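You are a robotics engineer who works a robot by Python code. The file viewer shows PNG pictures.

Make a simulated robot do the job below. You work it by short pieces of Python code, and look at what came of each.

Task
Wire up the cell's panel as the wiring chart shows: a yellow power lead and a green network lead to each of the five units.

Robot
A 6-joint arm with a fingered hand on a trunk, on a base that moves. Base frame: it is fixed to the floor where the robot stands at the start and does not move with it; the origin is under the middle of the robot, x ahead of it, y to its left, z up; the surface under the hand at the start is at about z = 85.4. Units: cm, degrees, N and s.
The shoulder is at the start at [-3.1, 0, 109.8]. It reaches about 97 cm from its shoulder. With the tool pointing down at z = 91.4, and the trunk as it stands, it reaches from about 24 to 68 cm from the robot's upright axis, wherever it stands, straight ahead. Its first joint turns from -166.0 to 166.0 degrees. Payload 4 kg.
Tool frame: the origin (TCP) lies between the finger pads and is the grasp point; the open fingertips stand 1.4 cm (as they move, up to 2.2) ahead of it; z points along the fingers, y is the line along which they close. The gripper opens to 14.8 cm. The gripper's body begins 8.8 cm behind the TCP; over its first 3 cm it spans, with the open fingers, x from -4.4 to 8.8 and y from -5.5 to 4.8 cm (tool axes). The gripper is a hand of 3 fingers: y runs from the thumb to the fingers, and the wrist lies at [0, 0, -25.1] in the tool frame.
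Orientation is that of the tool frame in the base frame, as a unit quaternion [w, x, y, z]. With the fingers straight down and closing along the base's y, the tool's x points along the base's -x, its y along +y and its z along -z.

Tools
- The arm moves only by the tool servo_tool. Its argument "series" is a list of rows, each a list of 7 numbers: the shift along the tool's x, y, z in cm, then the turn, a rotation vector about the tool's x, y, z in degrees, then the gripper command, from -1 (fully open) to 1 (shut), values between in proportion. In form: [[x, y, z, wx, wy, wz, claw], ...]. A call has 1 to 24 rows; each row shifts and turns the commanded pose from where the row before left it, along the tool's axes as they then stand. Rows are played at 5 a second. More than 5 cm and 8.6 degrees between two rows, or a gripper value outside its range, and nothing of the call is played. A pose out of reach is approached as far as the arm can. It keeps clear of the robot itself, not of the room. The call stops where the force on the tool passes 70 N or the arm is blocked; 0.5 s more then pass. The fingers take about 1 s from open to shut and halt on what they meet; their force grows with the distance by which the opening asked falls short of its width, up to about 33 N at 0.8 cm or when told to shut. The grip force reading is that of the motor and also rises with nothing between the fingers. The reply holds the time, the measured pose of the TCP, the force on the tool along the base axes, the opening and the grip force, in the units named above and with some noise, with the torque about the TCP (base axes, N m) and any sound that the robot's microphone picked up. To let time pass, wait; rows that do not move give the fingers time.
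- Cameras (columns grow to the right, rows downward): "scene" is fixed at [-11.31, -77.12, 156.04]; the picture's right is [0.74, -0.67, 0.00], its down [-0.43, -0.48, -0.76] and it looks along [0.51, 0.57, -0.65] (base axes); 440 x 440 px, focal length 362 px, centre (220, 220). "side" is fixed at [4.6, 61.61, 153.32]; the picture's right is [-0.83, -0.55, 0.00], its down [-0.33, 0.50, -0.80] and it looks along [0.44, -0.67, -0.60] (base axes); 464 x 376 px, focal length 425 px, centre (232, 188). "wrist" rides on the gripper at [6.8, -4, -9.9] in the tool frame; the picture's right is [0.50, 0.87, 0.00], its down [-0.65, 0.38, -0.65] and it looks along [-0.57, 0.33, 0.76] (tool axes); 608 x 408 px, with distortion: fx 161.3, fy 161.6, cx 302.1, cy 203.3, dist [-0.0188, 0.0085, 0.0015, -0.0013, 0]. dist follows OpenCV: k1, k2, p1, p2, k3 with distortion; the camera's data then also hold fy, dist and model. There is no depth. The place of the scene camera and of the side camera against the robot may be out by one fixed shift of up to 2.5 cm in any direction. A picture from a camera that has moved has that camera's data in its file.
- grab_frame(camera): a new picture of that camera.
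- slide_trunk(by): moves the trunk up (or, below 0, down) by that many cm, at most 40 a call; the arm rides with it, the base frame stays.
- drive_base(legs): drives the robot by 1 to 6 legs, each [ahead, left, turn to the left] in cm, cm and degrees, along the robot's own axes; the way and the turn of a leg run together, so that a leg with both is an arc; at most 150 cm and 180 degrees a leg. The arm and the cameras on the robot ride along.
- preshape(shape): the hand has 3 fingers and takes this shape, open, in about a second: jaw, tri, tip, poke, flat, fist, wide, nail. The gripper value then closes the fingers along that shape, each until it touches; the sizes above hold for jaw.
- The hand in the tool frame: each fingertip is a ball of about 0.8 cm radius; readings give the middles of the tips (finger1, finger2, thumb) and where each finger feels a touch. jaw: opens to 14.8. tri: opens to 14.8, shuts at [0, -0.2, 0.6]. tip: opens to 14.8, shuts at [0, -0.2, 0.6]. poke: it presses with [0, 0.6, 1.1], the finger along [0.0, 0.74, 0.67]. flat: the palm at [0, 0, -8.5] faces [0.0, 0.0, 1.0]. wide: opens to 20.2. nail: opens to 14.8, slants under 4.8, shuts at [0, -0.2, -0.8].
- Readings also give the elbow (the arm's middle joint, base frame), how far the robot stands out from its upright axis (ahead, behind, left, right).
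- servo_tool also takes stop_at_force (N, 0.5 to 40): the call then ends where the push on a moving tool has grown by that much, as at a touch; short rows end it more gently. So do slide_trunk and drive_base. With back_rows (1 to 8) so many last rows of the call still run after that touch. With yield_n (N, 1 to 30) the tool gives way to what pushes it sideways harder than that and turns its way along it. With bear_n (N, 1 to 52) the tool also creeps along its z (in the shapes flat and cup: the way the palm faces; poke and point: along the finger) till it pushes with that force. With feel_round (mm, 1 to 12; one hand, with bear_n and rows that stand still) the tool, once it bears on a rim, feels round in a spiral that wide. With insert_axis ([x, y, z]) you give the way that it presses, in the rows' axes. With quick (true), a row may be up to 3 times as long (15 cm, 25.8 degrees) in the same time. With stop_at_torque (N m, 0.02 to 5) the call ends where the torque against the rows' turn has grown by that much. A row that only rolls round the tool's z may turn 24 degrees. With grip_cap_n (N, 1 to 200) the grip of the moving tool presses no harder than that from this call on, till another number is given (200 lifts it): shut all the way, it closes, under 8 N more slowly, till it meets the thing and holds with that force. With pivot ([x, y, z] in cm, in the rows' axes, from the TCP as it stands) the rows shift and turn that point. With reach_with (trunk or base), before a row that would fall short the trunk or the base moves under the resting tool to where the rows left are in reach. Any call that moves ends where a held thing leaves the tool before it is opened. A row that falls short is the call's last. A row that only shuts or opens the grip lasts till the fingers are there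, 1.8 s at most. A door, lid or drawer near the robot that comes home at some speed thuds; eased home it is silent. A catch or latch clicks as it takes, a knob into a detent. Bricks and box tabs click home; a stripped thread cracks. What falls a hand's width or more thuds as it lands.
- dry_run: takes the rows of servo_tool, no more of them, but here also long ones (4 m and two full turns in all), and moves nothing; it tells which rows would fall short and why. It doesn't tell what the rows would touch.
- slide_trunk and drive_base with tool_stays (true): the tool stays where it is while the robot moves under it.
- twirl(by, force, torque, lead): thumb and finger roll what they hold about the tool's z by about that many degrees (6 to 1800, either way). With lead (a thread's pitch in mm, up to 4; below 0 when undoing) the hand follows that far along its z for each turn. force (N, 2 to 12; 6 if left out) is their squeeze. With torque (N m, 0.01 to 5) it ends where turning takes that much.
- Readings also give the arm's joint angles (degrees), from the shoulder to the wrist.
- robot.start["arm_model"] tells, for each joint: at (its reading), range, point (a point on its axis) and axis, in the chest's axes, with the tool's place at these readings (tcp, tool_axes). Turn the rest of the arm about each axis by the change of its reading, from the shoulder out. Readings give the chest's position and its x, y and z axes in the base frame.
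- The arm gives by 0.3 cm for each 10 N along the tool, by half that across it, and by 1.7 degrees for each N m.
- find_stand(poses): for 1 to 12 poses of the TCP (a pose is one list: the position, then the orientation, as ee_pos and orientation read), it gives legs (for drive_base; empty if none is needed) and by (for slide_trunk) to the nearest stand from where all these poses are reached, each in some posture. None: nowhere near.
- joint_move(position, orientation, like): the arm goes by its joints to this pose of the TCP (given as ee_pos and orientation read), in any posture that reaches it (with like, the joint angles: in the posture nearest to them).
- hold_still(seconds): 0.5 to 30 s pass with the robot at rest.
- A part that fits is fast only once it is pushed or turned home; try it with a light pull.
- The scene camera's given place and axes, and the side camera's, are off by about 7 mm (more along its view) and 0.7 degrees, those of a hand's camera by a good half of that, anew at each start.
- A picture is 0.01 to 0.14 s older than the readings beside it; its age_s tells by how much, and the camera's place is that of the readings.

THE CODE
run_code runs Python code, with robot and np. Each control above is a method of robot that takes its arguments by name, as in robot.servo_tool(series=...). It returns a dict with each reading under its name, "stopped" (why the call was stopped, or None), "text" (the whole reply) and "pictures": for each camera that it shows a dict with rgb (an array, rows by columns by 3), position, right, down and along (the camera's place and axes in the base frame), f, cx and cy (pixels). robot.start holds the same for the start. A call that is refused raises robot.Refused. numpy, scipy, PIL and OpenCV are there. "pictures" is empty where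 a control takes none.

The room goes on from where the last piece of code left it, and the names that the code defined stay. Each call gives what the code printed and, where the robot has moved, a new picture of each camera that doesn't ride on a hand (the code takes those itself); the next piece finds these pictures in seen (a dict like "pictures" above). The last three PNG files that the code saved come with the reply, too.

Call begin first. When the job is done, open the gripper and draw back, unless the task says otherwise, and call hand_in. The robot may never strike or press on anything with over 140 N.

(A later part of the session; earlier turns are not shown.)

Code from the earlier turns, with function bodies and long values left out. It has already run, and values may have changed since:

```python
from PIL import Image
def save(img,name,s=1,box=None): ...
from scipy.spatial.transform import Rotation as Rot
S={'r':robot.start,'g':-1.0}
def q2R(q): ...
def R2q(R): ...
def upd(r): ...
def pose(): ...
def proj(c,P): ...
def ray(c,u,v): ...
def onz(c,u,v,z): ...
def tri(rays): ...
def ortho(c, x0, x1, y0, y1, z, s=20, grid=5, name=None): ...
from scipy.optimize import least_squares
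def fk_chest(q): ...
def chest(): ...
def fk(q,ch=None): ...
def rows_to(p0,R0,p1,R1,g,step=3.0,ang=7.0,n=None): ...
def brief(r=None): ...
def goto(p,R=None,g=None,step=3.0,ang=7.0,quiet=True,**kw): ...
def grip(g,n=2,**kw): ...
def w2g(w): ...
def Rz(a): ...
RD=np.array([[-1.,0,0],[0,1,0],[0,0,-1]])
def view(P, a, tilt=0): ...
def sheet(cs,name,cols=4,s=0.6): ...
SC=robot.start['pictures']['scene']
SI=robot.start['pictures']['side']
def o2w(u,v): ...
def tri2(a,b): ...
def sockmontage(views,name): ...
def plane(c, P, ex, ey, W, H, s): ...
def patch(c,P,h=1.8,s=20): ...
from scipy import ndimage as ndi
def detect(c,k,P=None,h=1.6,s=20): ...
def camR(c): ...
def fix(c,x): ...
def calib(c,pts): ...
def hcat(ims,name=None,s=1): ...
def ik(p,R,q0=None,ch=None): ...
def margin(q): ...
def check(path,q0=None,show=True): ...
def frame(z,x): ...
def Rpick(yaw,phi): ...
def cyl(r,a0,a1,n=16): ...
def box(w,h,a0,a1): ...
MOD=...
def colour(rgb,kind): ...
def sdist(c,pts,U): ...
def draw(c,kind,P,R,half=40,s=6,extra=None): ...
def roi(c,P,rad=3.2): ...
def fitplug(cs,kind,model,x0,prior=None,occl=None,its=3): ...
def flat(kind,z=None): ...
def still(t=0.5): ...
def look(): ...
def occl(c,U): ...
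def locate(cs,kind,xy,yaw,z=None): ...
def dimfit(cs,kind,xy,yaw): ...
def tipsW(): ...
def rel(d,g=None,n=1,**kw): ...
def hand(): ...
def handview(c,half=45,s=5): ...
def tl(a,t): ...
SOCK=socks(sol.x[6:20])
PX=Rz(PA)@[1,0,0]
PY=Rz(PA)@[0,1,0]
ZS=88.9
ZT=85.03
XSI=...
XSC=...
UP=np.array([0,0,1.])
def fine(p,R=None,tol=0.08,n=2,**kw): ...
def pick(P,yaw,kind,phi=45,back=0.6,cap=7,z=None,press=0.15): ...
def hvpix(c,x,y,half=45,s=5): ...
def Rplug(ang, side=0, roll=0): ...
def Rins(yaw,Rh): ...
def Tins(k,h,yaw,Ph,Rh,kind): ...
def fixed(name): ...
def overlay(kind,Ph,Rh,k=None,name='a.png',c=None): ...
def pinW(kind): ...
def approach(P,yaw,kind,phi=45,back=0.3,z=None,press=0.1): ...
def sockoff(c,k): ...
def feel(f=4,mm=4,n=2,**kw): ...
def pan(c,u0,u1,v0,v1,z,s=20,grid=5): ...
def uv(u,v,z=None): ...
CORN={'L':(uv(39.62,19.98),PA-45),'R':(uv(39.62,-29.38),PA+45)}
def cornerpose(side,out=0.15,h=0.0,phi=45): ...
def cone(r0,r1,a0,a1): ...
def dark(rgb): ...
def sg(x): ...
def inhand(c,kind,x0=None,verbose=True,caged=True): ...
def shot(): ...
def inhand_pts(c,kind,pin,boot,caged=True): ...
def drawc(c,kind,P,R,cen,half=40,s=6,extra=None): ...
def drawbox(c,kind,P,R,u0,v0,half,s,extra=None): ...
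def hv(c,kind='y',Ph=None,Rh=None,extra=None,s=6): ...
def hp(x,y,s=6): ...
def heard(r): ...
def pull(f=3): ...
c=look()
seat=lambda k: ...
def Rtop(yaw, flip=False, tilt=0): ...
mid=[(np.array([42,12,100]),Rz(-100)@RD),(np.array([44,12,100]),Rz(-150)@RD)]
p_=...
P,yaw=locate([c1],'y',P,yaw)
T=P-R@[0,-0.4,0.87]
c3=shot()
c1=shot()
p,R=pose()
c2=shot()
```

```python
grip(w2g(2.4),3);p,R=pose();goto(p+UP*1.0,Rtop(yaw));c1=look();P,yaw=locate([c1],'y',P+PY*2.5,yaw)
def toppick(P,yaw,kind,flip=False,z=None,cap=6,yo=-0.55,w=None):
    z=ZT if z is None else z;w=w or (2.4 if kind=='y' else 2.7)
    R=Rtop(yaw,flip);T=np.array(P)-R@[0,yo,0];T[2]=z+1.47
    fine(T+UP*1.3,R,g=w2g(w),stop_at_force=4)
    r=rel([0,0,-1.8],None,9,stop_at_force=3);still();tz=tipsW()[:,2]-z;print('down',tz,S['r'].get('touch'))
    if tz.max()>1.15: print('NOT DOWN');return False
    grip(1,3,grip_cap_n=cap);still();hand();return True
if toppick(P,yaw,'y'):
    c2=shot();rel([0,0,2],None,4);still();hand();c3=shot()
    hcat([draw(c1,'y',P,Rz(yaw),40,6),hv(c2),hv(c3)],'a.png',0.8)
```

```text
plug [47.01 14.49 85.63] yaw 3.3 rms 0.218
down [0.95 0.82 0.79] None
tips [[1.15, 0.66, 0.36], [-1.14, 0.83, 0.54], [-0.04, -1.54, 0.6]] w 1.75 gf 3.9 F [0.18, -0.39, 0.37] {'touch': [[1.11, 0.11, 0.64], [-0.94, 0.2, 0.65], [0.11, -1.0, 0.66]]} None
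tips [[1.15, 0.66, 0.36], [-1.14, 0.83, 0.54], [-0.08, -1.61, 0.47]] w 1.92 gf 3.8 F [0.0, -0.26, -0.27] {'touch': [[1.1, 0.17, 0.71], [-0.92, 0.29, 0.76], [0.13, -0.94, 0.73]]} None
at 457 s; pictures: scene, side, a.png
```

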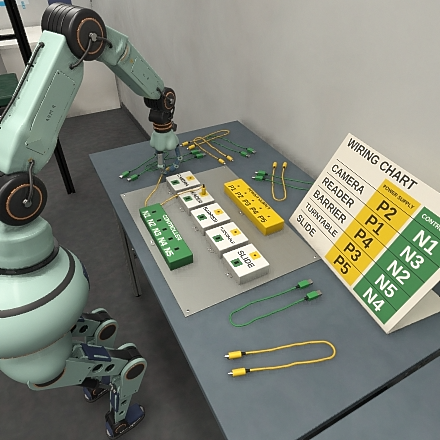

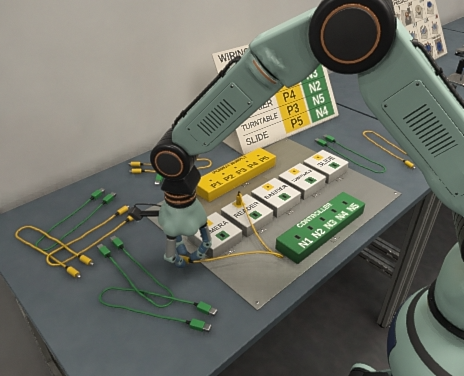

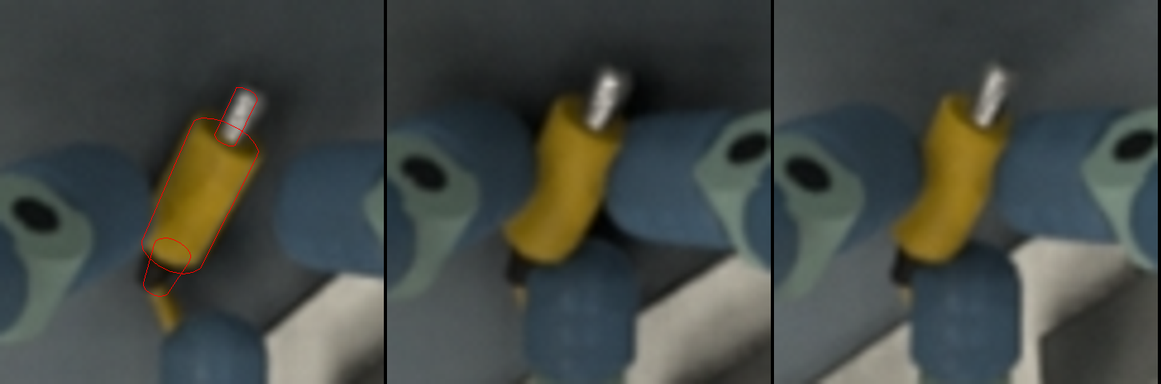

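```python
def incross(c,kind,flip=False):
    tips=c['tips']
    def loc(x): return x[:3],Rz(x[3]*10+(180 if flip else 0))@Rot.from_euler('y',x[4]*10,degrees=True).as_matrix()@Rot.from_euler('x',180,degrees=True).as_matrix()
    def mod(x):
        P,R=loc(x);return c['tp']+c['tR']@P,c['tR']@R
    def pri(x):
        P,R=loc(x);q=(tips-P)@R
        d=np.hypot(q[:,1],q[:,2])-1.15 if kind=='y' else np.abs(q[:,1])-1.3
        return 0.45*np.concatenate([d/[.12,.12,.08],[(x[2]-.85)/.12,x[4]/.4]])
    x,e=fitplug([c],kind,mod,[0,tips[2][1]+(1.15 if kind=='y' else 1.3),.85,0,0],prior=pri,occl=occl)
    print('cross',x*[1,1,1,10,10],'rms %.3f'%e);return loc(x)
def laycorner(side,Pc,Rc,kind='y',inside=0.6,flip=False,dyaw=0):
    C,cy=CORN[side];a=Rz(cy)[:,0];R=Rtop(cy+dyaw,flip)
    d=R@Rc[:,0];R=Rz(cy+dyaw-np.degrees(np.arctan2(d[1],d[0])))@R
    T=C+inside*a-R@Pc;T[2]=ZS+1.47
    return T,R
Pc,Rc=incross(c3,'y');T,R=laycorner('L',Pc,Rc);p,R0=pose()
path=[(np.array([p[0],p[1],92.5]),R0),(T+UP*2,R),(T+UP*0.7,R)]
if check(path):
    for p_,R_ in path[:-1]: goto(p_,R_,step=1.5,ang=5)
    fine(*path[-1]);c4=shot();Pc,Rc=incross(c4,'y');hand()
    hcat([hv(c3,'y',Pc,Rc),hv(c4,'y',Pc,Rc,extra=[CORN['L'][0]])],'a.png')
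```

```text
cross [  0.15  -0.46   0.8  -11.93   3.4 ] rms 0.162
[47.  14.  92.5] [-16.  26.   0.  99.  -3.  47. 105.] margin 48 err 0.00 j6min 47
[43.1  9.1 92.4] [-11.  20.   0. 110.  -3.  42. 175.] margin -3 err 0.00 j6min 42
[43.1  9.1 91.1] [-11.  21.   0. 110.  -3.  40. 175.] margin -3 err 0.00 j6min 40
at 457 s; pictures: none, as the robot has not moved
```

```python
T,R=laycorner('L',Pc,Rc,dyaw=8);p,R0=pose()
path=[(np.array([p[0],p[1],92.5]),R0),(T+UP*2,R),(T+UP*0.7,R)]
if check(path,show=False):
    for p_,R_ in path[:-1]: goto(p_,R_,step=1.5,ang=5)
    fine(*path[-1]);c4=shot();Pc,Rc=incross(c4,'y');hand()
    T,R=laycorner('L',Pc,Rc,dyaw=8);fine(T+UP*0.4,R)
    r=rel([0,0,-0.9],None,9,stop_at_force=2);still();print(tipsW()[:,2]-ZS,r['stopped']);c5=shot()
    grip(w2g(2.6),3);rel([0,0,2.5],None,3);c6=look()
    C,cy=CORN['L'];P,yaw=locate([c6],'y',C+0.6*Rz(cy)[:,0],cy+8,ZS);print('rel corner',Rz(cy).T@(P-C))
    hcat([hv(c4,'y',Pc,Rc,extra=[C]),hv(c5,extra=[C]),draw(c6,'y',P,Rz(yaw),40,6,extra=[C])],'a.png',0.9)
```

```text
cross [  0.21  -0.47   0.85 -13.51  -0.17] rms 0.159
tips [[1.12, 0.72, 0.35], [-1.25, 0.84, 0.4], [0.02, -1.56, 0.6]] w 1.76 gf 4.0 F [-0.6, 0.0, -0.8] {'touch': [[0.95, 0.11, 0.59], [-0.81, 0.21, 0.64], [0.06, -1.04, 0.87]]} None
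[1.09 0.93 0.84] stopped in row 8: the force on the tool changed by as much as was asked; the commanded pose now lies on the row's line, as far along as the tool got
plug [43.3  10.87 89.5 ] yaw -68.3 rms 0.301
rel corner [-1.13  0.64  0.6 ]
at 472 s; pictures: scene, side, a.png
```

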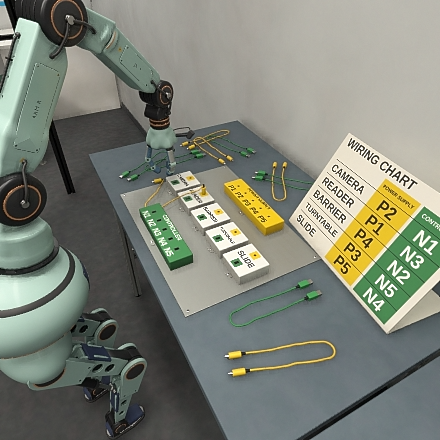

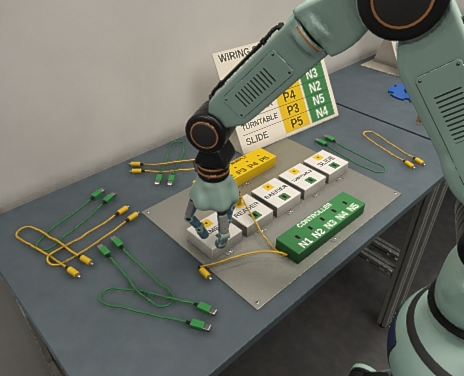

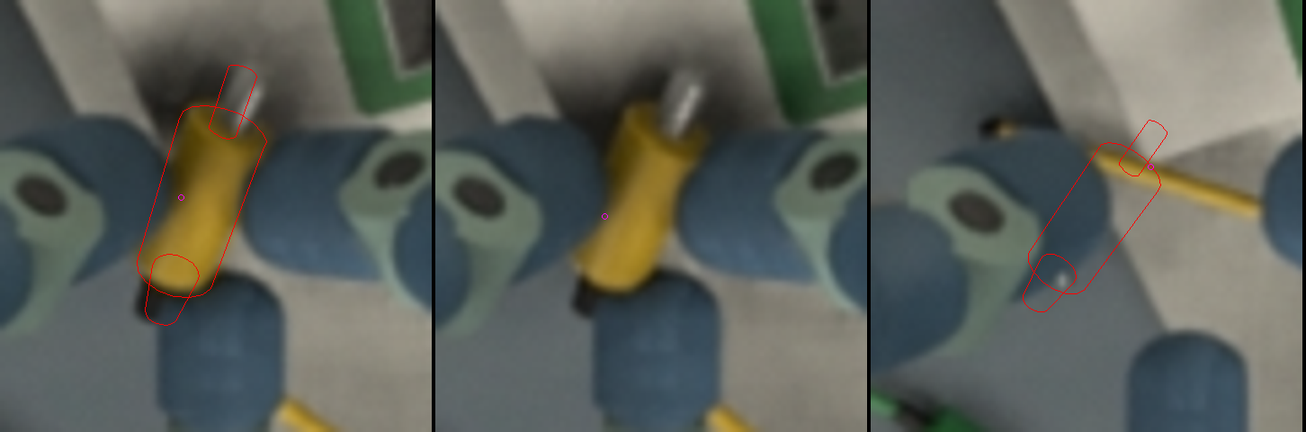

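```python
p,R=pose();goto(p+UP*3,R,g=w2g(8));goto([43,13,96],Rtop(0));c=look()
hcat([pan(c,30,52,10,32,85.65,26,2)],'a.png')
```

```text
at 475 s; pictures: scene, side, a.png
```

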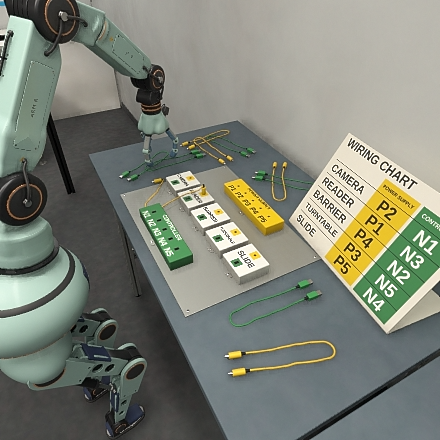

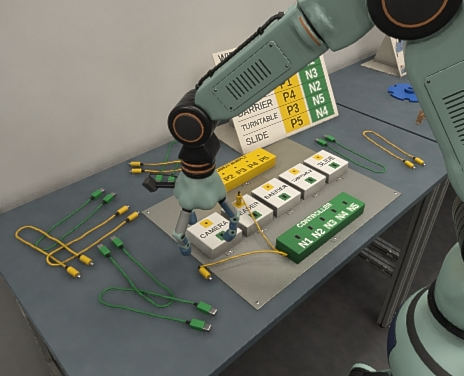

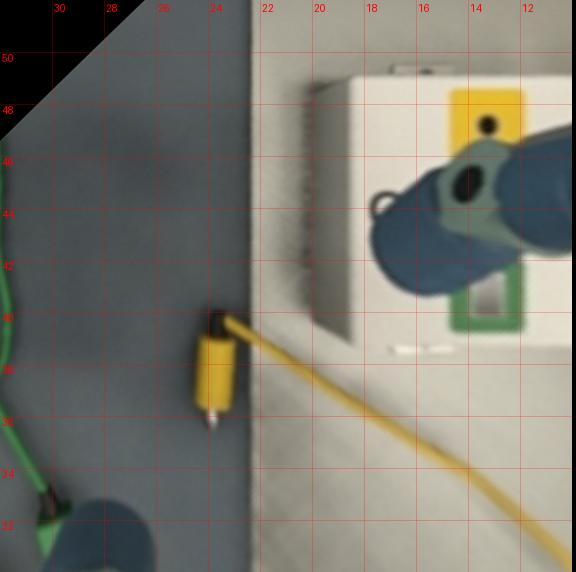

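```python
P,yaw=locate([c],'y',uv(37.6,23.7),164)
def via_yaw(p,yaw_from,yaw_to,flip=False,g=None,**kw):
    p0,R0=pose();n=max(1,int(np.ceil(abs(yaw_to-yaw_from)/100)))
    path=[(p0+(np.array(p)-p0)*i/n,Rtop(yaw_from+(yaw_to-yaw_from)*i/n,flip)) for i in range(1,n+1)]
    if not check(path,show=False): check(path);raise Exception('range')
    for p_,R_ in path: goto(p_,R_,g=g,**kw)
def curyaw():
    R=pose()[1];return np.degrees(np.arctan2(R[1,0],R[0,0]))
via_yaw(P+UP*9,0,yaw,g=w2g(4));goto(P+UP*5,g=w2g(3));c1=look();P,yaw=locate([c1],'y',P,yaw)
ims=[draw(c1,'y',P,Rz(yaw),40,5)]
if toppick(P,yaw,'y',w=2.1,yo=-0.5):
    rel([0,0,2],None,4);still();hand();c3=shot();Pc,Rc=incross(c3,'y');ims.append(hv(c3,'y',Pc,Rc,s=5))
hcat(ims,'a.png')
```

```text
plug [42.43 13.65 85.63] yaw 159.4 rms 0.293
plug [42.65 13.52 85.63] yaw 156.4 rms 0.302
down [1.24 1.2  1.21] [None, None, [-0.14, -1.99, 1.53]]
NOT DOWN
at 489 s; pictures: scene, side, a.png
```

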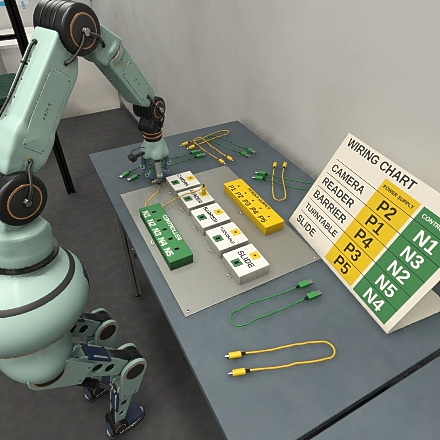

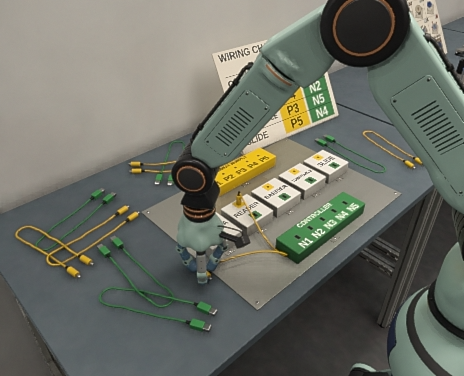

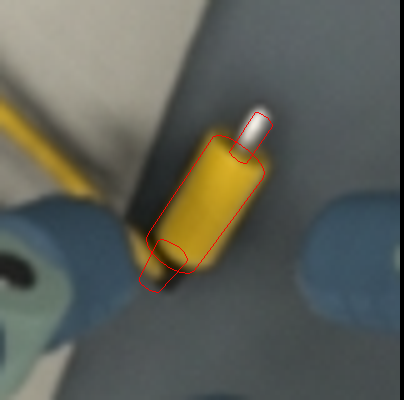

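```python
p,R=pose();rel(UP*0.1);rel(R[:,1]*0.7,None,4)
r=rel([0,0,-0.8],None,5,stop_at_force=3);still();tz=tipsW()[:,2]-ZT;print(tz)
grip(1,3,grip_cap_n=5);still();hand()
rel([0,0,2],None,4);still();hand();c3=shot();Pc,Rc=incross(c3,'y');hv(c3,'y',Pc,Rc,s=5).save('a.png')
```

```text
[0.91 0.87 0.88]
tips [[1.08, 0.71, 0.61], [-1.09, 0.85, 0.55], [0.07, -1.46, 0.61]] w 1.19 gf 5.0 F [0.16, -0.25, 1.4] {'touch': [[0.98, 0.06, 0.78], [-0.86, 0.28, 0.77], [0.16, -0.91, 0.77]]} None
tips [[1.08, 0.61, 0.64], [-1.13, 0.76, 0.63], [-0.04, -1.63, 0.78]] w 1.2 gf 5.0 F [0.15, 0.12, -0.43] {'touch': [[0.95, 0.12, 0.8], [-0.94, 0.18, 0.75], [0.1, -1.14, 0.89]]} None
cross [ 0.36 -0.63  0.74 -8.71 -5.7 ] rms 0.220
at 496 s; pictures: scene, side, a.png
```

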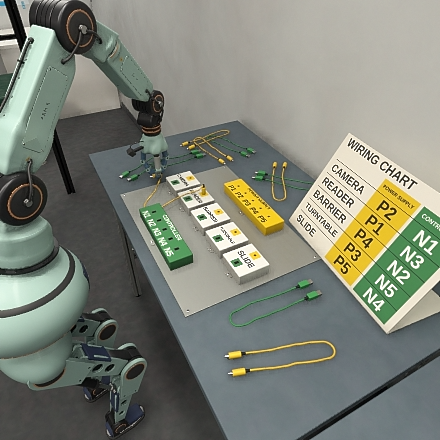

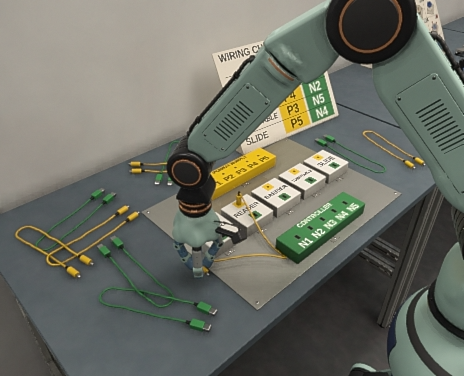

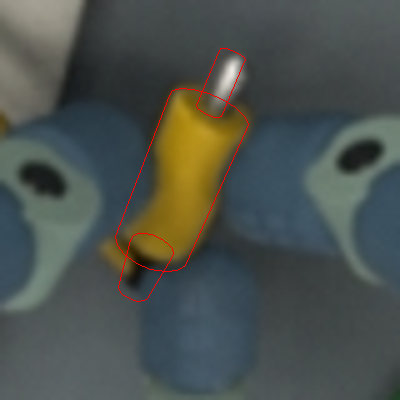

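```python
def laydown(xy,yaw_from,yaw_to,z,Pc,flip=False,hi=None):
    p,R=pose();hi=hi or max(p[2],93.5);goto([p[0],p[1],hi],step=1.5)
    R=Rtop(yaw_to,flip);T=np.array([xy[0],xy[1],0])-R@Pc;T[2]=z+1.47
    via_yaw([T[0],T[1],hi],yaw_from,yaw_to,flip,step=2,ang=7)
    goto(T+UP*0.9,R,step=1.5,stop_at_force=4);r=rel([0,0,-1.4],None,8,stop_at_force=2);still();print('laid: tips',tipsW()[:,2]-z)
    grip(w2g(2.0),3);still();grip(w2g(3.0),1);rel([0,0,4],None,3)
xy=uv(44.2,16.5);laydown(xy,156,-44,ZS,Pc)
grip(w2g(5),2);c=look();P,yaw=locate([c],'y',xy,-52,ZS)
hcat([draw(c,'y',P,Rz(yaw),40,5),pan(c,36,52,8,24,89.5,25,2)],'a.png')
```

```text
laid: tips [0.89 0.9  0.9 ]
plug [49.25  3.68 89.5 ] yaw -125.2 rms 0.422
at 513 s; pictures: scene, side, a.png
```

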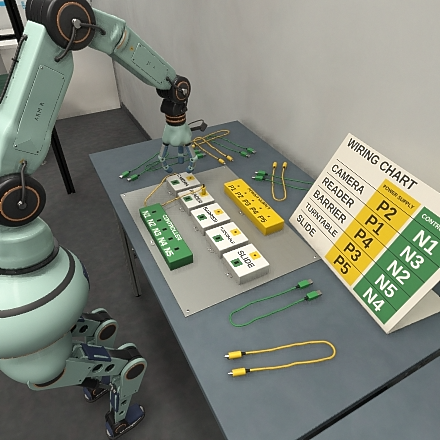

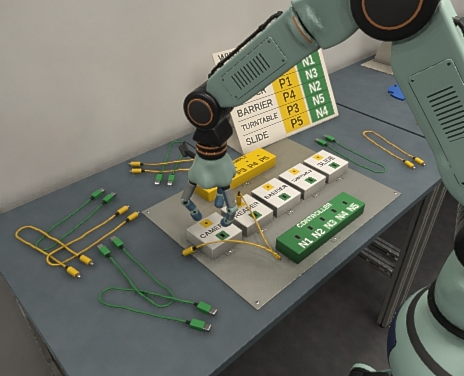

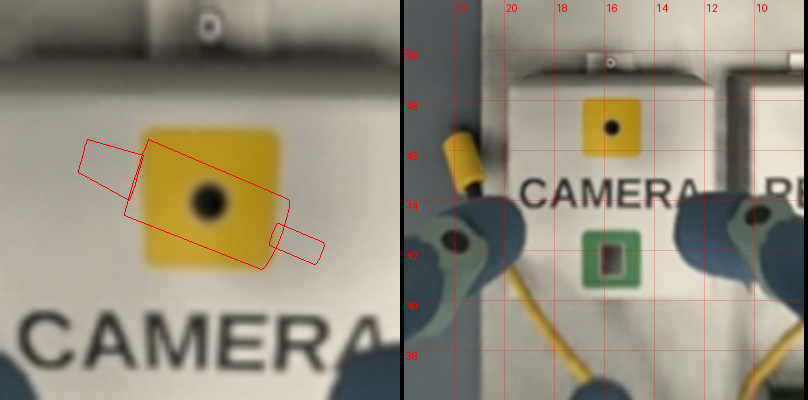

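```python
goto([42,10,97],Rtop(40),g=w2g(12));c=look()
si=fixed('side');sc=fixed('scene')
save(c['rgb'],'a.png',1.6,(60,0,560,300))
hcat([Image.fromarray(si['rgb']).crop((170,180,300,280)).resize((780,600),Image.BICUBIC),Image.fromarray(sc['rgb']).crop((130,160,230,240)).resize((600,480),Image.BICUBIC)],'b.png',0.9)
```

```text
at 516 s; pictures: scene, side, a.png, b.png
```

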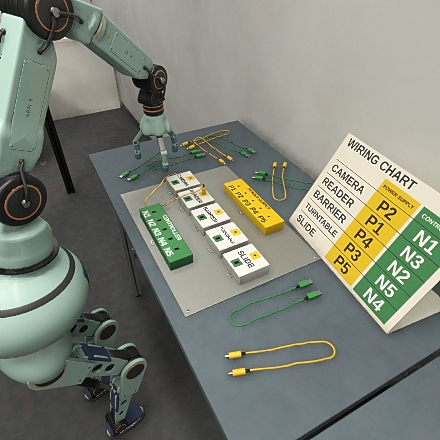

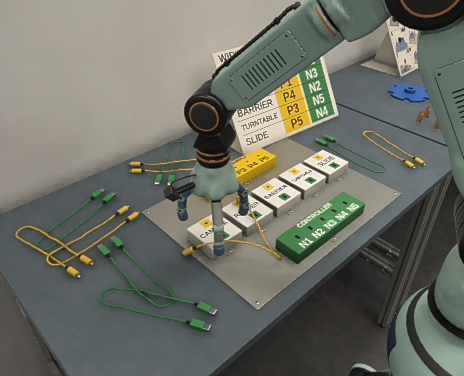

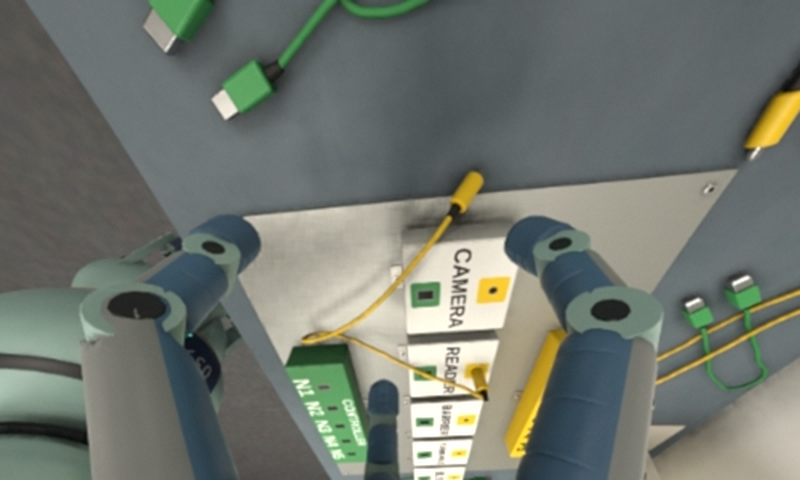

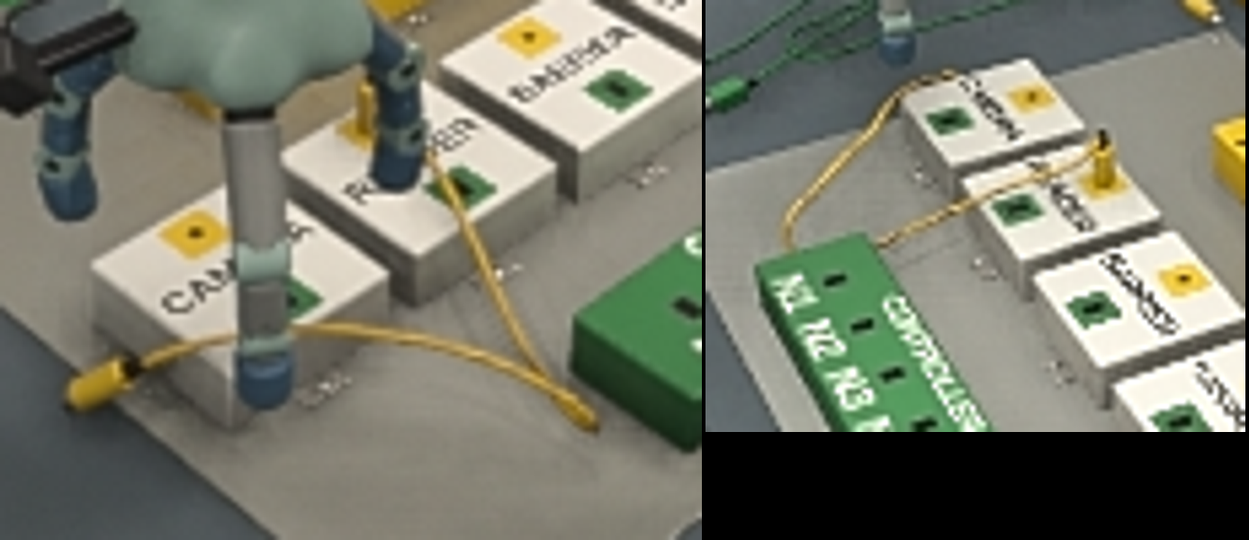

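```python
def Rfree(yaw,pitch,roll=0): return Rz(yaw)@Rot.from_euler('y',pitch,degrees=True).as_matrix()@Rot.from_euler('x',roll,degrees=True).as_matrix()
def fit5(cs,kind,P,yaw,pitch=0,roll=0):
    if kind=='y': m=lambda x:(x[:3],Rfree(x[3]*10,x[4]*10));x0=list(P)+[yaw/10,pitch/10]
    else: m=lambda x:(x[:3],Rfree(x[3]*10,x[4]*10,x[5]*10));x0=list(P)+[yaw/10,pitch/10,roll/10]
    x,e=fitplug(cs,kind,m,x0,occl=occl,its=4);P,R=m(x);print('fit',P,'uv',np.array([P@PX,P@PY]),x[3:]*10,'rms %.3f'%e);return P,R,x[3:]*10
goto([50,15,95],Rtop(100),g=w2g(8));c2=look()
P0=tri([ray(c,60+468/1.6,192/1.6),ray(si,170+100/0.9/6,180+383/0.9/6)]);print(P0)
P,Rp,ang=fit5([c,c2,si],'y',P0[0],20,25)
hcat([draw(c,'y',P,Rp,25,8),draw(c2,'y',P,Rp,40,5),draw(si,'y',P,Rp,20,10)],'a.png')
```

```text
(array([48.88, 10.75, 86.15]), [0.06530255843479794, 0.06530255843481916])
fit [48.66 11.08 86.72] uv [44.42 22.76] [27.44 38.48] rms 0.182
at 519 s; pictures: scene, side, a.png
```

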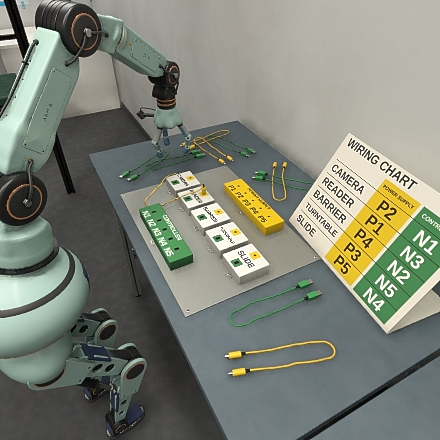

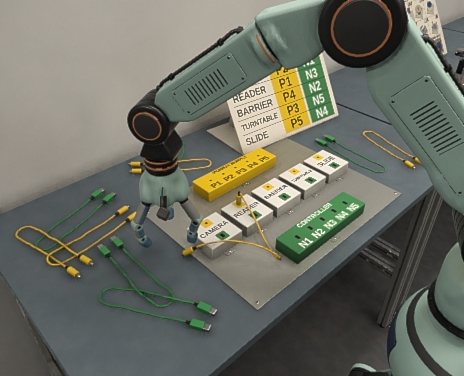

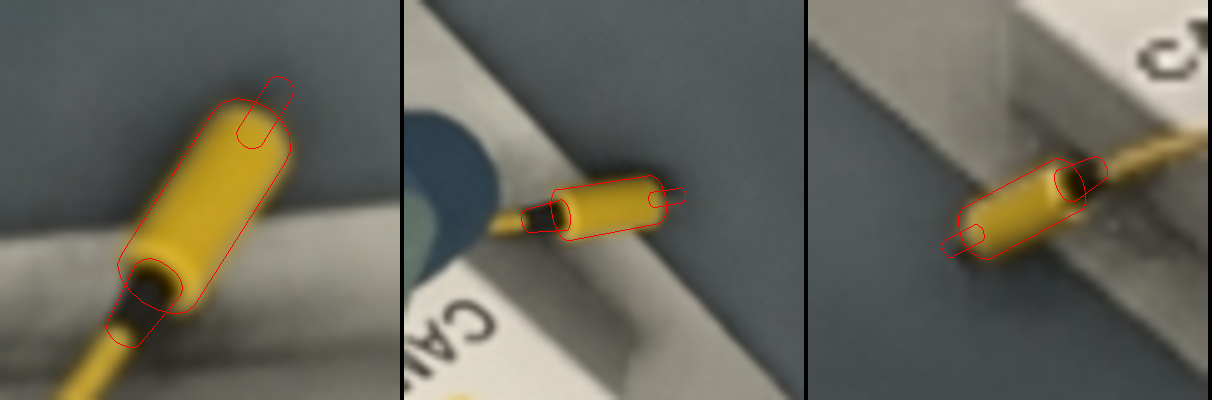

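```python
BOXES={'unit%d'%(i+1):(39.6,48.45,SOCK['Y%d'%(i+1)]@PY-4.35,SOCK['Y%d'%(i+1)]@PY+4.35,ZS) for i in range(5)}
BOXES['psu']=(54.9,62.5,-16.8,7.4,ZS);BOXES['ctl']=(26.0,33.0,-16.8,7.4,ZS);BOXES['panel']=(24.3,64.5,-31.8,22.35,85.4)
DONE=['Y2']
CH0=onz(fix(SC,XSC),867/3,662/3,ZT);CH1=onz(fix(SC,XSC),1162/3,1000/3,ZT);CH2=tri([ray(fix(SC,XSC),1047/3,400/3),ray(fix(SI,XSI),209.5,53.5)])[0]
def spheres(w):
    r=w/2+0.8;k=np.clip((r-1.5)/6.7,0,1);out=[];nm=[]
    for j,e in enumerate(np.array([[.866,.5,0],[-.866,.5,0],[0,-1,0]])):
        pts=[(r+.1,.65,.72),(r+1.45-1.0*k,-1.6-.3*k,1.05),(r+3.7-3.6*k,-4.3-.8*k,1.15),(4.2,-9,1.1)]
        for i,(a,b) in enumerate(zip(pts[:-1],pts[1:])):
            for s in np.linspace(0,1,4)[:-1]:
                q=np.array(a)*(1-s)+np.array(b)*s;out.append(list(e*q[0]+[0,0,q[1]])+[q[2]]);nm.append('f%d.%d'%(j+1,i)+('tip' if i==0 and s==0 else ''))
    for z,rr in ((-13,4.9),(-16,4.2),(-20,4),(-25.1,7)): out.append([0,0,z,rr]);nm.append('body')
    for s in (0,.5,1): out.append([7.3-2*s,-4.2+1.2*s,-10.4-2*s,1.8]);nm.append('cam')
    return np.array(out),nm
def clearance(T,R,w,skip=(),table=True):
    sp,nm=spheres(w);Q=np.array(T)+sp[:,:3]@R.T;rad=sp[:,3];u=Q@PX;v=Q@PY;z=Q[:,2];res=[];tip=np.array(['tip' in n for n in nm])
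    for k,(u0,u1,v0,v1,zt) in BOXES.items():
        if k in skip: continue
        d3=np.stack([np.maximum(u0-u,u-u1),np.maximum(v0-v,v-v1),z-zt],1)
        d=np.linalg.norm(np.maximum(d3,0),axis=1)+np.minimum(d3.max(1),0)-rad;i=d.argmin();res.append((d[i],k,nm[i]))
    if table:
        d=np.where(tip,9,z-ZT-rad);i=d.argmin();res.append((d[i],'table',nm[i]))
    for k in DONE:
        if k in skip: continue
        s=SOCK[k];d=np.linalg.norm(np.c_[Q[:,:2]-s[:2],np.maximum(0,z-ZS-2.9)],axis=1)-rad-.75;i=d.argmin();res.append((d[i],k,nm[i]))
    e1=(CH1-CH0);L1=np.linalg.norm(e1);e1/=L1;e2=CH2-CH0;e2-=e1*(e2@e1);L2=np.linalg.norm(e2);e2/=L2
    q=Q-CH0;a=np.clip(q@e1,0,L1);b=np.clip(q@e2,0,L2);d=np.linalg.norm(q-np.outer(a,e1)-np.outer(b,e2),axis=1)-rad;i=d.argmin();res.append((d[i],'chart',nm[i]))
    res.sort();return [(round(float(a),2),b,c_) for a,b,c_ in res[:2]]
def sample(c,img,Q):
    q=proj(c,Q);return ndi.map_coordinates(img,[q[:,1],q[:,0]],order=1,cval=0)
def cordfit(cs,kind,P,yaw,pitch=0,L=1.5,rng=1.5,zr=2.0):
    # a short straight piece of cord near P: search side shift, height, yaw and pitch
    ims=[ndi.gaussian_filter(colour(c['rgb'],kind),0.8) for c in cs];t=np.linspace(-L,L,11)[:,None];n=Rz(yaw)[:,1]
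    def sc(x):
        Q=np.array(P)+n*x[0]+UP*x[1]+t*Rfree(yaw+x[2]*10,pitch+x[3]*10)[:,0]
        return -np.prod([sample(c,im,Q).mean()+.02 for c,im in zip(cs,ims)])
    from scipy.optimize import minimize
    g=sorted((sc([a,b,0,0]),a,b) for a in np.arange(-rng,rng+.01,.15) for b in np.arange(-zr,zr+.01,.2) if P[2]+b>ZT)[0]
    s=minimize(sc,[g[1],g[2],0,0],method='Nelder-Mead',options=dict(initial_simplex=np.array([g[1],g[2],0,0])+np.vstack([np.zeros(4),np.diag([.2,.2,1,1])])));x=s.x
    Q=np.array(P)+n*x[0]+UP*x[1];print('cord',Q,'uv',np.array([Q@PX,Q@PY]),'yaw %.0f pitch %.0f'%(yaw+x[2]*10,pitch+x[3]*10),'score %.2f'%(-s.fun)**(1/len(cs)));return Q,yaw+x[2]*10,pitch+x[3]*10
sc=fixed('scene')
Qc,cyaw,cp=cordfit([c,c2,sc],'y',uv(37.3,17.2,88.3),25)
print(clearance(Qc-Rtop(cyaw)@[0,0,0.7],Rtop(cyaw),2.0),clearance(Qc-Rtop(cyaw)@[0,0,0.7],Rtop(cyaw,True),2.0))
hcat([draw(x,'y',Qc,None,30,5,extra=Qc+np.linspace(-2,2,3)[:,None]*Rfree(cyaw,cp)[:,0]) for x in (c,c2,sc,si)],'a.png')
```

```text
cord [40.73  6.74 90.3 ] uv [37.8  16.59] yaw 31 pitch -2 score 0.63
[(0.73, 'unit1', 'f1.0tip'), (4.23, 'panel', 'f1.0tip')] [(0.8, 'unit1', 'f3.0tip'), (4.23, 'panel', 'f1.0tip')]
at 519 s; pictures: a.png
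```

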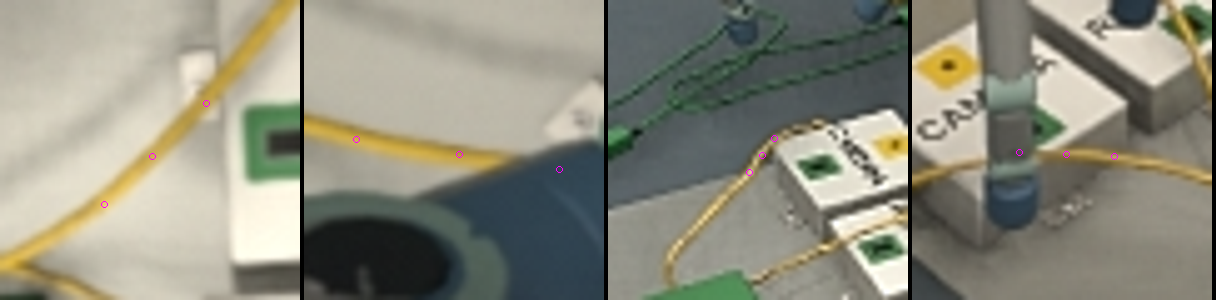

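```python
def plugclear(T,R,w,P,a,cord=None):
    sp,nm=spheres(w);Q=np.array(T)+sp[:,:3]@R.T;rad=sp[:,3]
    pts=[(P+a*s,.58) for s in np.linspace(-.9,.9,5)]+[(P-a*1.8,.33),(P-a*2.2,.3),(P+a*2,.2)]
    if cord is not None: pts+=[(x,.2) for x in cord]
    X=np.array([p for p,_ in pts]);r=np.array([r for _,r in pts])
    return (np.linalg.norm(Q[:,None]-X[None],axis=2)-rad[:,None]-r[None]).min()
def search_cage(P,a,cord=None,w=2.2,n=4000,skip=(),maxtilt=50):
    out=[];rs=np.random.RandomState(0)
    for i in range(n):
        R=Rot.from_rotvec(np.r_[rs.uniform(-1,1,2)*np.radians(maxtilt),0]).as_matrix()@Rz(rs.uniform(-180,180))@RD
        th=np.degrees(np.arccos(R[:,2]@a))
        if th>60: continue
        T=P+a*rs.uniform(-.5,0)-R@[0,0,.6];cl=clearance(T,R,w,skip)[0]
        sp,nm=spheres(w);low=min((T+s[:3]@R.T)[2]-s[3]-.1 for s,n_ in zip(sp,nm) if 'tip' in n_)-ZT
        if cl[0]<0 or low<0: continue
        pc=min(plugclear(T-R[:,2]*s,R,w,P,a,cord) for s in np.linspace(0,4,9))
        out.append((th,cl[0],pc,T,R))
    return out
a=Rp[:,0];bootend=P-2.25*a
cord=[bootend+(Qc+Rfree(cyaw,cp)[:,0]*2-bootend)*s for s in np.linspace(0,1,6)]+[Qc]
out=search_cage(P,a,cord,n=12000);print(len(out))
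for th,cl,pc,T,R in sorted([o for o in out if o[2]>-0.3],key=lambda o:o[0])[:8]: print('%.0f %.2f %.2f'%(th,cl,pc),'axis in tool',R.T@a,'z',R[:,2],'yaw x %.0f'%np.degrees(np.arctan2(R[1,0],R[0,0])))
```

```text
135
43 0.15 0.12 axis in tool [ 0.31 -0.62  0.73] z [ 0.28 -0.16 -0.95] yaw x -20
45 -0.00 0.21 axis in tool [ 0.27 -0.66  0.7 ] z [ 0.42 -0.32 -0.85] yaw x -7
46 0.05 0.09 axis in tool [-0.67  0.24  0.7 ] z [ 0.42 -0.33 -0.85] yaw x -141
46 0.05 0.16 axis in tool [-0.72  0.07  0.69] z [ 0.22 -0.17 -0.96] yaw x -144
47 0.08 0.13 axis in tool [-0.73  0.03  0.68] z [ 0.2  -0.17 -0.96] yaw x -142
47 0.11 0.07 axis in tool [-0.71  0.2   0.68] z [ 0.45 -0.38 -0.81] yaw x -135
47 0.15 0.15 axis in tool [0.46 0.57 0.68] z [ 0.33 -0.31 -0.89] yaw x 99
48 0.11 0.19 axis in tool [ 0.28 -0.68  0.67] z [ 0.3  -0.29 -0.91] yaw x -17
at 519 s; pictures: none, as the robot has not moved
```

```python
from scipy.optimize import minimize
def refine_cage(P,a,cord,T,R,w=2.2,skip=()):
    def mk(x):
        R_=Rot.from_rotvec(x[:3]*0.1).as_matrix()@R;return P-a*0.3-R_@[x[3]*.1,x[4]*.1,.6],R_
    def f(x):
        T_,R_=mk(x);th=np.degrees(np.arccos(R_[:,2]@a));cl=clearance(T_,R_,w,skip)[0][0]
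        pc=min(plugclear(T_-R_[:,2]*s,R_,w,P,a,cord) for s in np.linspace(0,4,9))
        return th/100-min(cl,.35)-min(pc,.25)+.01*(x[3]**2+x[4]**2)
    s=minimize(f,np.zeros(5),method='Nelder-Mead',options=dict(initial_simplex=np.vstack([np.zeros(5),np.eye(5)]),maxfev=500))
    T_,R_=mk(s.x);print('axis in tool',R_.T@a,'z',R_[:,2],clearance(T_,R_,w,skip),min(plugclear(T_-R_[:,2]*s,R_,w,P,a,cord) for s in np.linspace(0,4,9)));return T_,R_
best=sorted([o for o in out if o[2]>-0.3],key=lambda o:o[0])[1]
T,R=refine_cage(P,a,cord,best[3],best[4])
path=[(np.array([48,13,98]),Rtop(50)),(T-R[:,2]*7,R),(T-R[:,2]*3,R)]
if check(path):
    for p_,R_ in path: goto(p_,R_,g=w2g(2.2),step=2)
    fine(*path[-1]);c1=shot()
    r=goto(T,R,step=0.4,stop_at_force=3);still();hand();c3=shot();print(pose()[0]-T)
    hcat([draw(x,'y',P,Rp,40,6) for x in (c1,c3)],'a.png')
```

```text
axis in tool [ 0.33 -0.68  0.66] z [ 0.21 -0.22 -0.95] [(0.35, 'panel', 'f2.0tip'), (0.35, 'unit1', 'f1.0')] 0.250051721281992
[48 13 98] [-15.  22.   0.  95.  -3.  55.  56.] margin 52 err 0.00 j6min 54
[46.8 12.8 94.1] [-23.  21.   0. 107. -32.  41. 158.] margin 14 err 0.00 j6min 40
[47.6 11.9 90.3] [-22.  26.   0. 107. -35.  37. 160.] margin 12 err 0.00 j6min 37
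tips [[1.74, 0.85, 0.58], [-1.69, 1.01, 0.65], [-0.01, -1.84, 0.63]] w 2.12 gf 0.1 F [0.0, 0.02, 0.22] {} None
[ 0.04  0.13 -0.09]
at 530 s; pictures: scene, side, a.png
```

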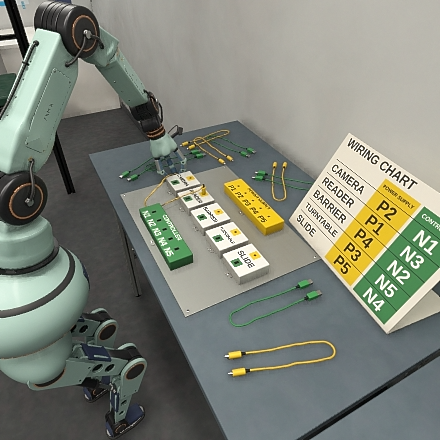

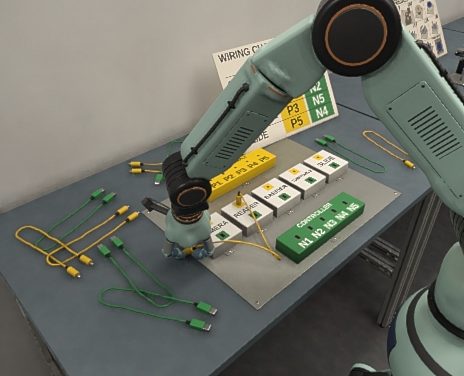

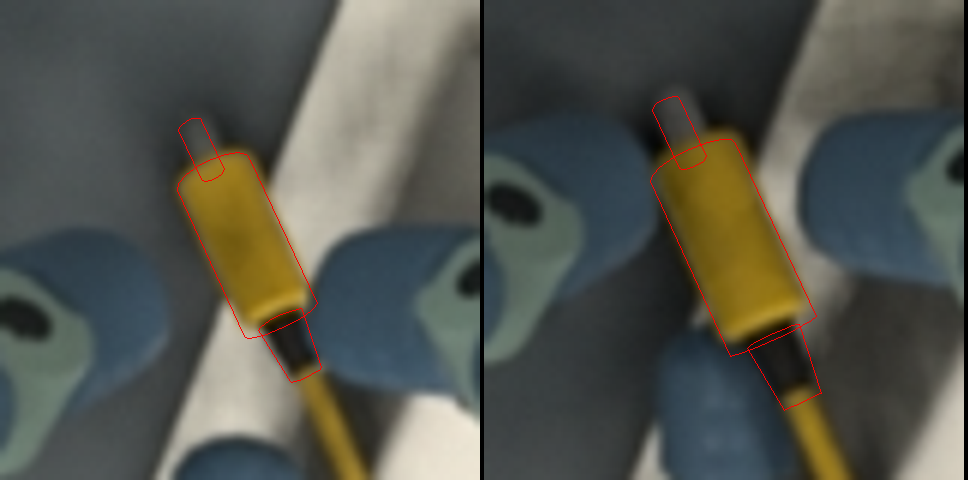

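```python
rel(R[:,2]*0.12);grip(1,3,grip_cap_n=6);still();hand();c1=shot()
rel(UP*2+PY*0.7,None,4);still();hand();c2=shot()
grip(1,3,grip_cap_n=18);still();hand();c3=shot()
hcat([hv(x) for x in (c1,c2,c3)],'a.png')
```

```text
tips [[1.33, 0.64, 0.58], [-1.32, 0.68, 0.52], [0.02, -1.2, 0.53]] w 1.15 gf 6.1 F [0.07, -0.16, 0.08] {'touch': [[0.76, 0.44, 0.68], [-0.64, 0.66, 0.5], [0.23, -0.68, 0.83]]} None
tips [[1.33, 0.64, 0.58], [-1.19, 0.69, 0.52], [0.02, -1.2, 0.53]] w 1.19 gf 6.0 F [-0.25, -0.14, -0.51] {'touch': [[0.77, 0.35, 0.62], [-0.63, 0.66, 0.38], [0.18, -0.66, 0.75]]} None
tips [[1.33, 0.64, 0.58], [-1.09, 0.72, 0.55], [0.04, -0.96, 0.49]] w 1.05 gf 12.6 F [-0.2, 0.1, -0.31] {'touch': [[0.82, 0.52, 0.62], [-0.54, 0.78, 0.32], [0.08, -0.55, 0.68]]} None
at 535 s; pictures: scene, side, a.png
```

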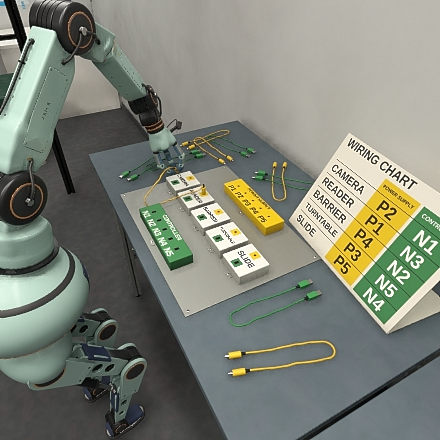

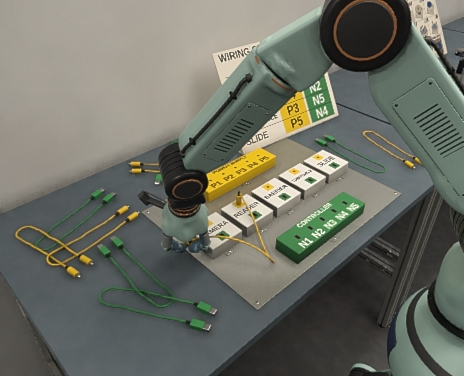

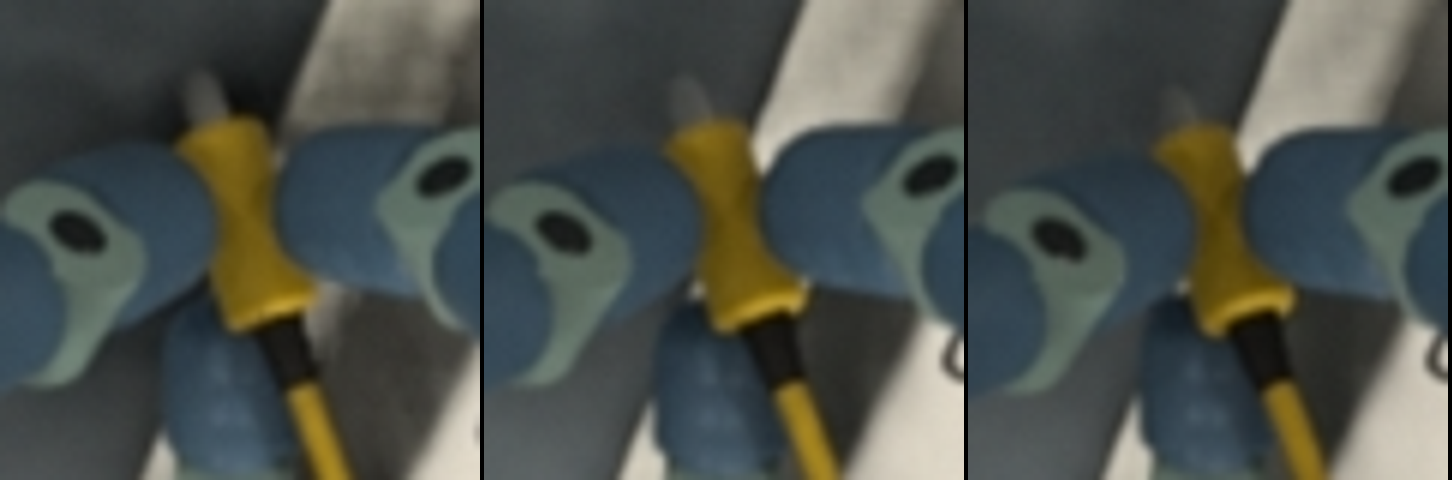

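```python
def inhand(c,kind,x0=None,verbose=True,caged=True,side_sd=.5,mask=None):
    M=MOD[kind];tips=c['tips'];best=None
    col=colour(c['rgb'],kind);dk=dark(c['rgb']);uu,vv=roi(c,c['tp']+c['tR']@[0,0,.5],3.5);U0=np.stack([uu,vv],1).astype(float)
    oc=occl(c,U0);col0=col[vv,uu];dk0=dk[vv,uu];keep=~(oc&(col0<0.5)&(dk0<0.5))
    def mod(x): return x[:3],Rplug(x[3]*10,x[4]*10,x[5]*10)
    def pri(x):
        P,R=mod(x);q=(tips-P)@R
        if kind=='y':
            d=np.hypot(q[:,1],q[:,2])-1.13;return np.array([d[0]/.07,d[1]/.07,(d[2] if caged else min(d[2],0))/.08,x[4]/side_sd,x[5]*10])
        b=np.abs(q[:,1:])-[.72,.58];d=np.linalg.norm(np.maximum(b,0),axis=1)+np.minimum(b.max(1),0)-.55
        return np.array([d[0]/.07,d[1]/.07,(d[2] if caged else min(d[2],0))/.08,x[4]/side_sd,x[5]/.5])
    starts=[x0] if x0 is not None else [[0,-.25,1.0,3,0,0],[0,0,.6,2,0,0],[0,-.1,1.2,4,0,0]]
    for x in starts:
        x=np.array(x,float)
        for band,sig in ((5,1.2),(3.5,.8),(2.5,.6),(2.5,.6)):
            P,R=mod(x);Pw=c['tp']+c['tR']@P;Rw=c['tR']@R
            sb0=sdist(c,Pw+M['body']@Rw.T,U0);sk0=sdist(c,Pw+M['boot']@Rw.T,U0)
            m=keep&(np.minimum(sb0,sk0)<band);U=U0[m];cc=col0[m];dd=dk0[m];wb=(sb0[m]<band)*1.;wk=(sk0[m]<band)*1.
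            def f(x):
                P,R=mod(x);Pw=c['tp']+c['tR']@P;Rw=c['tR']@R
                b=sg(sdist(c,Pw+M['body']@Rw.T,U)/sig);k=sg(sdist(c,Pw+M['boot']@Rw.T,U)/sig)
                return np.concatenate([(b*(1-k)-cc)*wb,(k-dd)*wk])
            def g(x):
                r_=f(x);return np.concatenate([r_/np.sqrt(1+np.abs(r_)/.5),pri(x)*0.8])
            so=least_squares(g,x,max_nfev=20);x=so.x
        cost=np.mean(so.fun**2)
        if best is None or cost<best[0]: best=(cost,x)
    x=best[1]
    if verbose: print('in hand',x*[1,1,1,10,10,10],'rms %.3f'%np.sqrt(best[0]),'pri',pri(x))
    P,R=mod(x);return P,R,x
Ph,Rh,xh=inhand(c3,'y',[0.1,-0.1,0.9,4.0,1.5,0],side_sd=3)
print('theta',np.degrees(np.arccos(Rh[2,0])))
hv(c3,'y',Ph,Rh).save('a.png')
def scan_ins(k,kind,Ph,Rh,yaws=None):
    for y in (range(-180,180,30) if yaws is None else yaws):
        T,R=Tins(k,-(MOD[kind]['L']-1.3),y,Ph,Rh,kind);q,e=ik(T,R,[-np.degrees(np.arctan2(T[1],T[0]+3)),30,0,90,0,50,0])
        print(y,clearance(T,R,1.0),np.round(q),'%.2f'%e)
scan_ins('P1','y',Ph,Rh)
```

```text
in hand [ 0.39  0.01  0.84 37.68 24.65 -0.02] rms 0.162 pri [ 0.24  0.13 -0.58  0.82 -0.02]
theta 43.998514958802325
-180 [(0.09, 'psu', 'f3.0tip'), (2.33, 'Y2', 'cam')] [  3.  28.   0. 115.  55. -21. -71.] 0.00
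-150 [(0.09, 'psu', 'f3.0tip'), (0.41, 'Y2', 'cam')] [ 15.  28.   0. 116. -41. -20.  -8.] 0.00
-120 [(0.09, 'psu', 'f3.0tip'), (2.36, 'unit3', 'cam')] [ 24.  33.   0. 104. -96. -38.  16.] 0.00
-90 [(0.09, 'psu', 'f3.0tip'), (3.59, 'panel', 'f3.0tip')] [  27.   43.    0.   83.   58.   61. -161.] 0.00
-60 [(0.09, 'psu', 'f3.0tip'), (3.59, 'panel', 'f3.0tip')] [  25.   58.    0.   52.   42.   88. -165.] 0.00
-30 [(0.09, 'psu', 'f3.0tip'), (3.15, 'chart', 'body')] [  21.   76.    0.   12.   32.  114. -173.] 1.92
0 [(0.09, 'psu', 'f3.0tip'), (3.59, 'panel', 'f3.0tip')] [ 14.  74.   0.  12.  15. 118. 161.] 4.83
30 [(0.09, 'psu', 'f3.0tip'), (3.59, 'panel', 'f3.0tip')] [  7.  74.   0.  12.  -7. 118. 132.] 5.08
60 [(0.09, 'psu', 'f3.0tip'), (3.59, 'panel', 'f3.0tip')] [  0.  75.   0.  12. -26. 115. 105.] 2.56
90 [(0.09, 'psu', 'f3.0tip'), (3.59, 'panel', 'f3.0tip')] [ -4.  60.   0.  45. -36.  93.  93.] 0.00
120 [(0.09, 'psu', 'f3.0tip'), (3.59, 'panel', 'f3.0tip')] [ -7.  44.   0.  78. -51.  65.  88.] 0.00
150 [(0.09, 'psu', 'f3.0tip'), (2.92, 'Y2', 'f3.2')] [ -5.  34.   0. 101. -75.  41.  88.] 0.00
at 535 s; pictures: a.png
```

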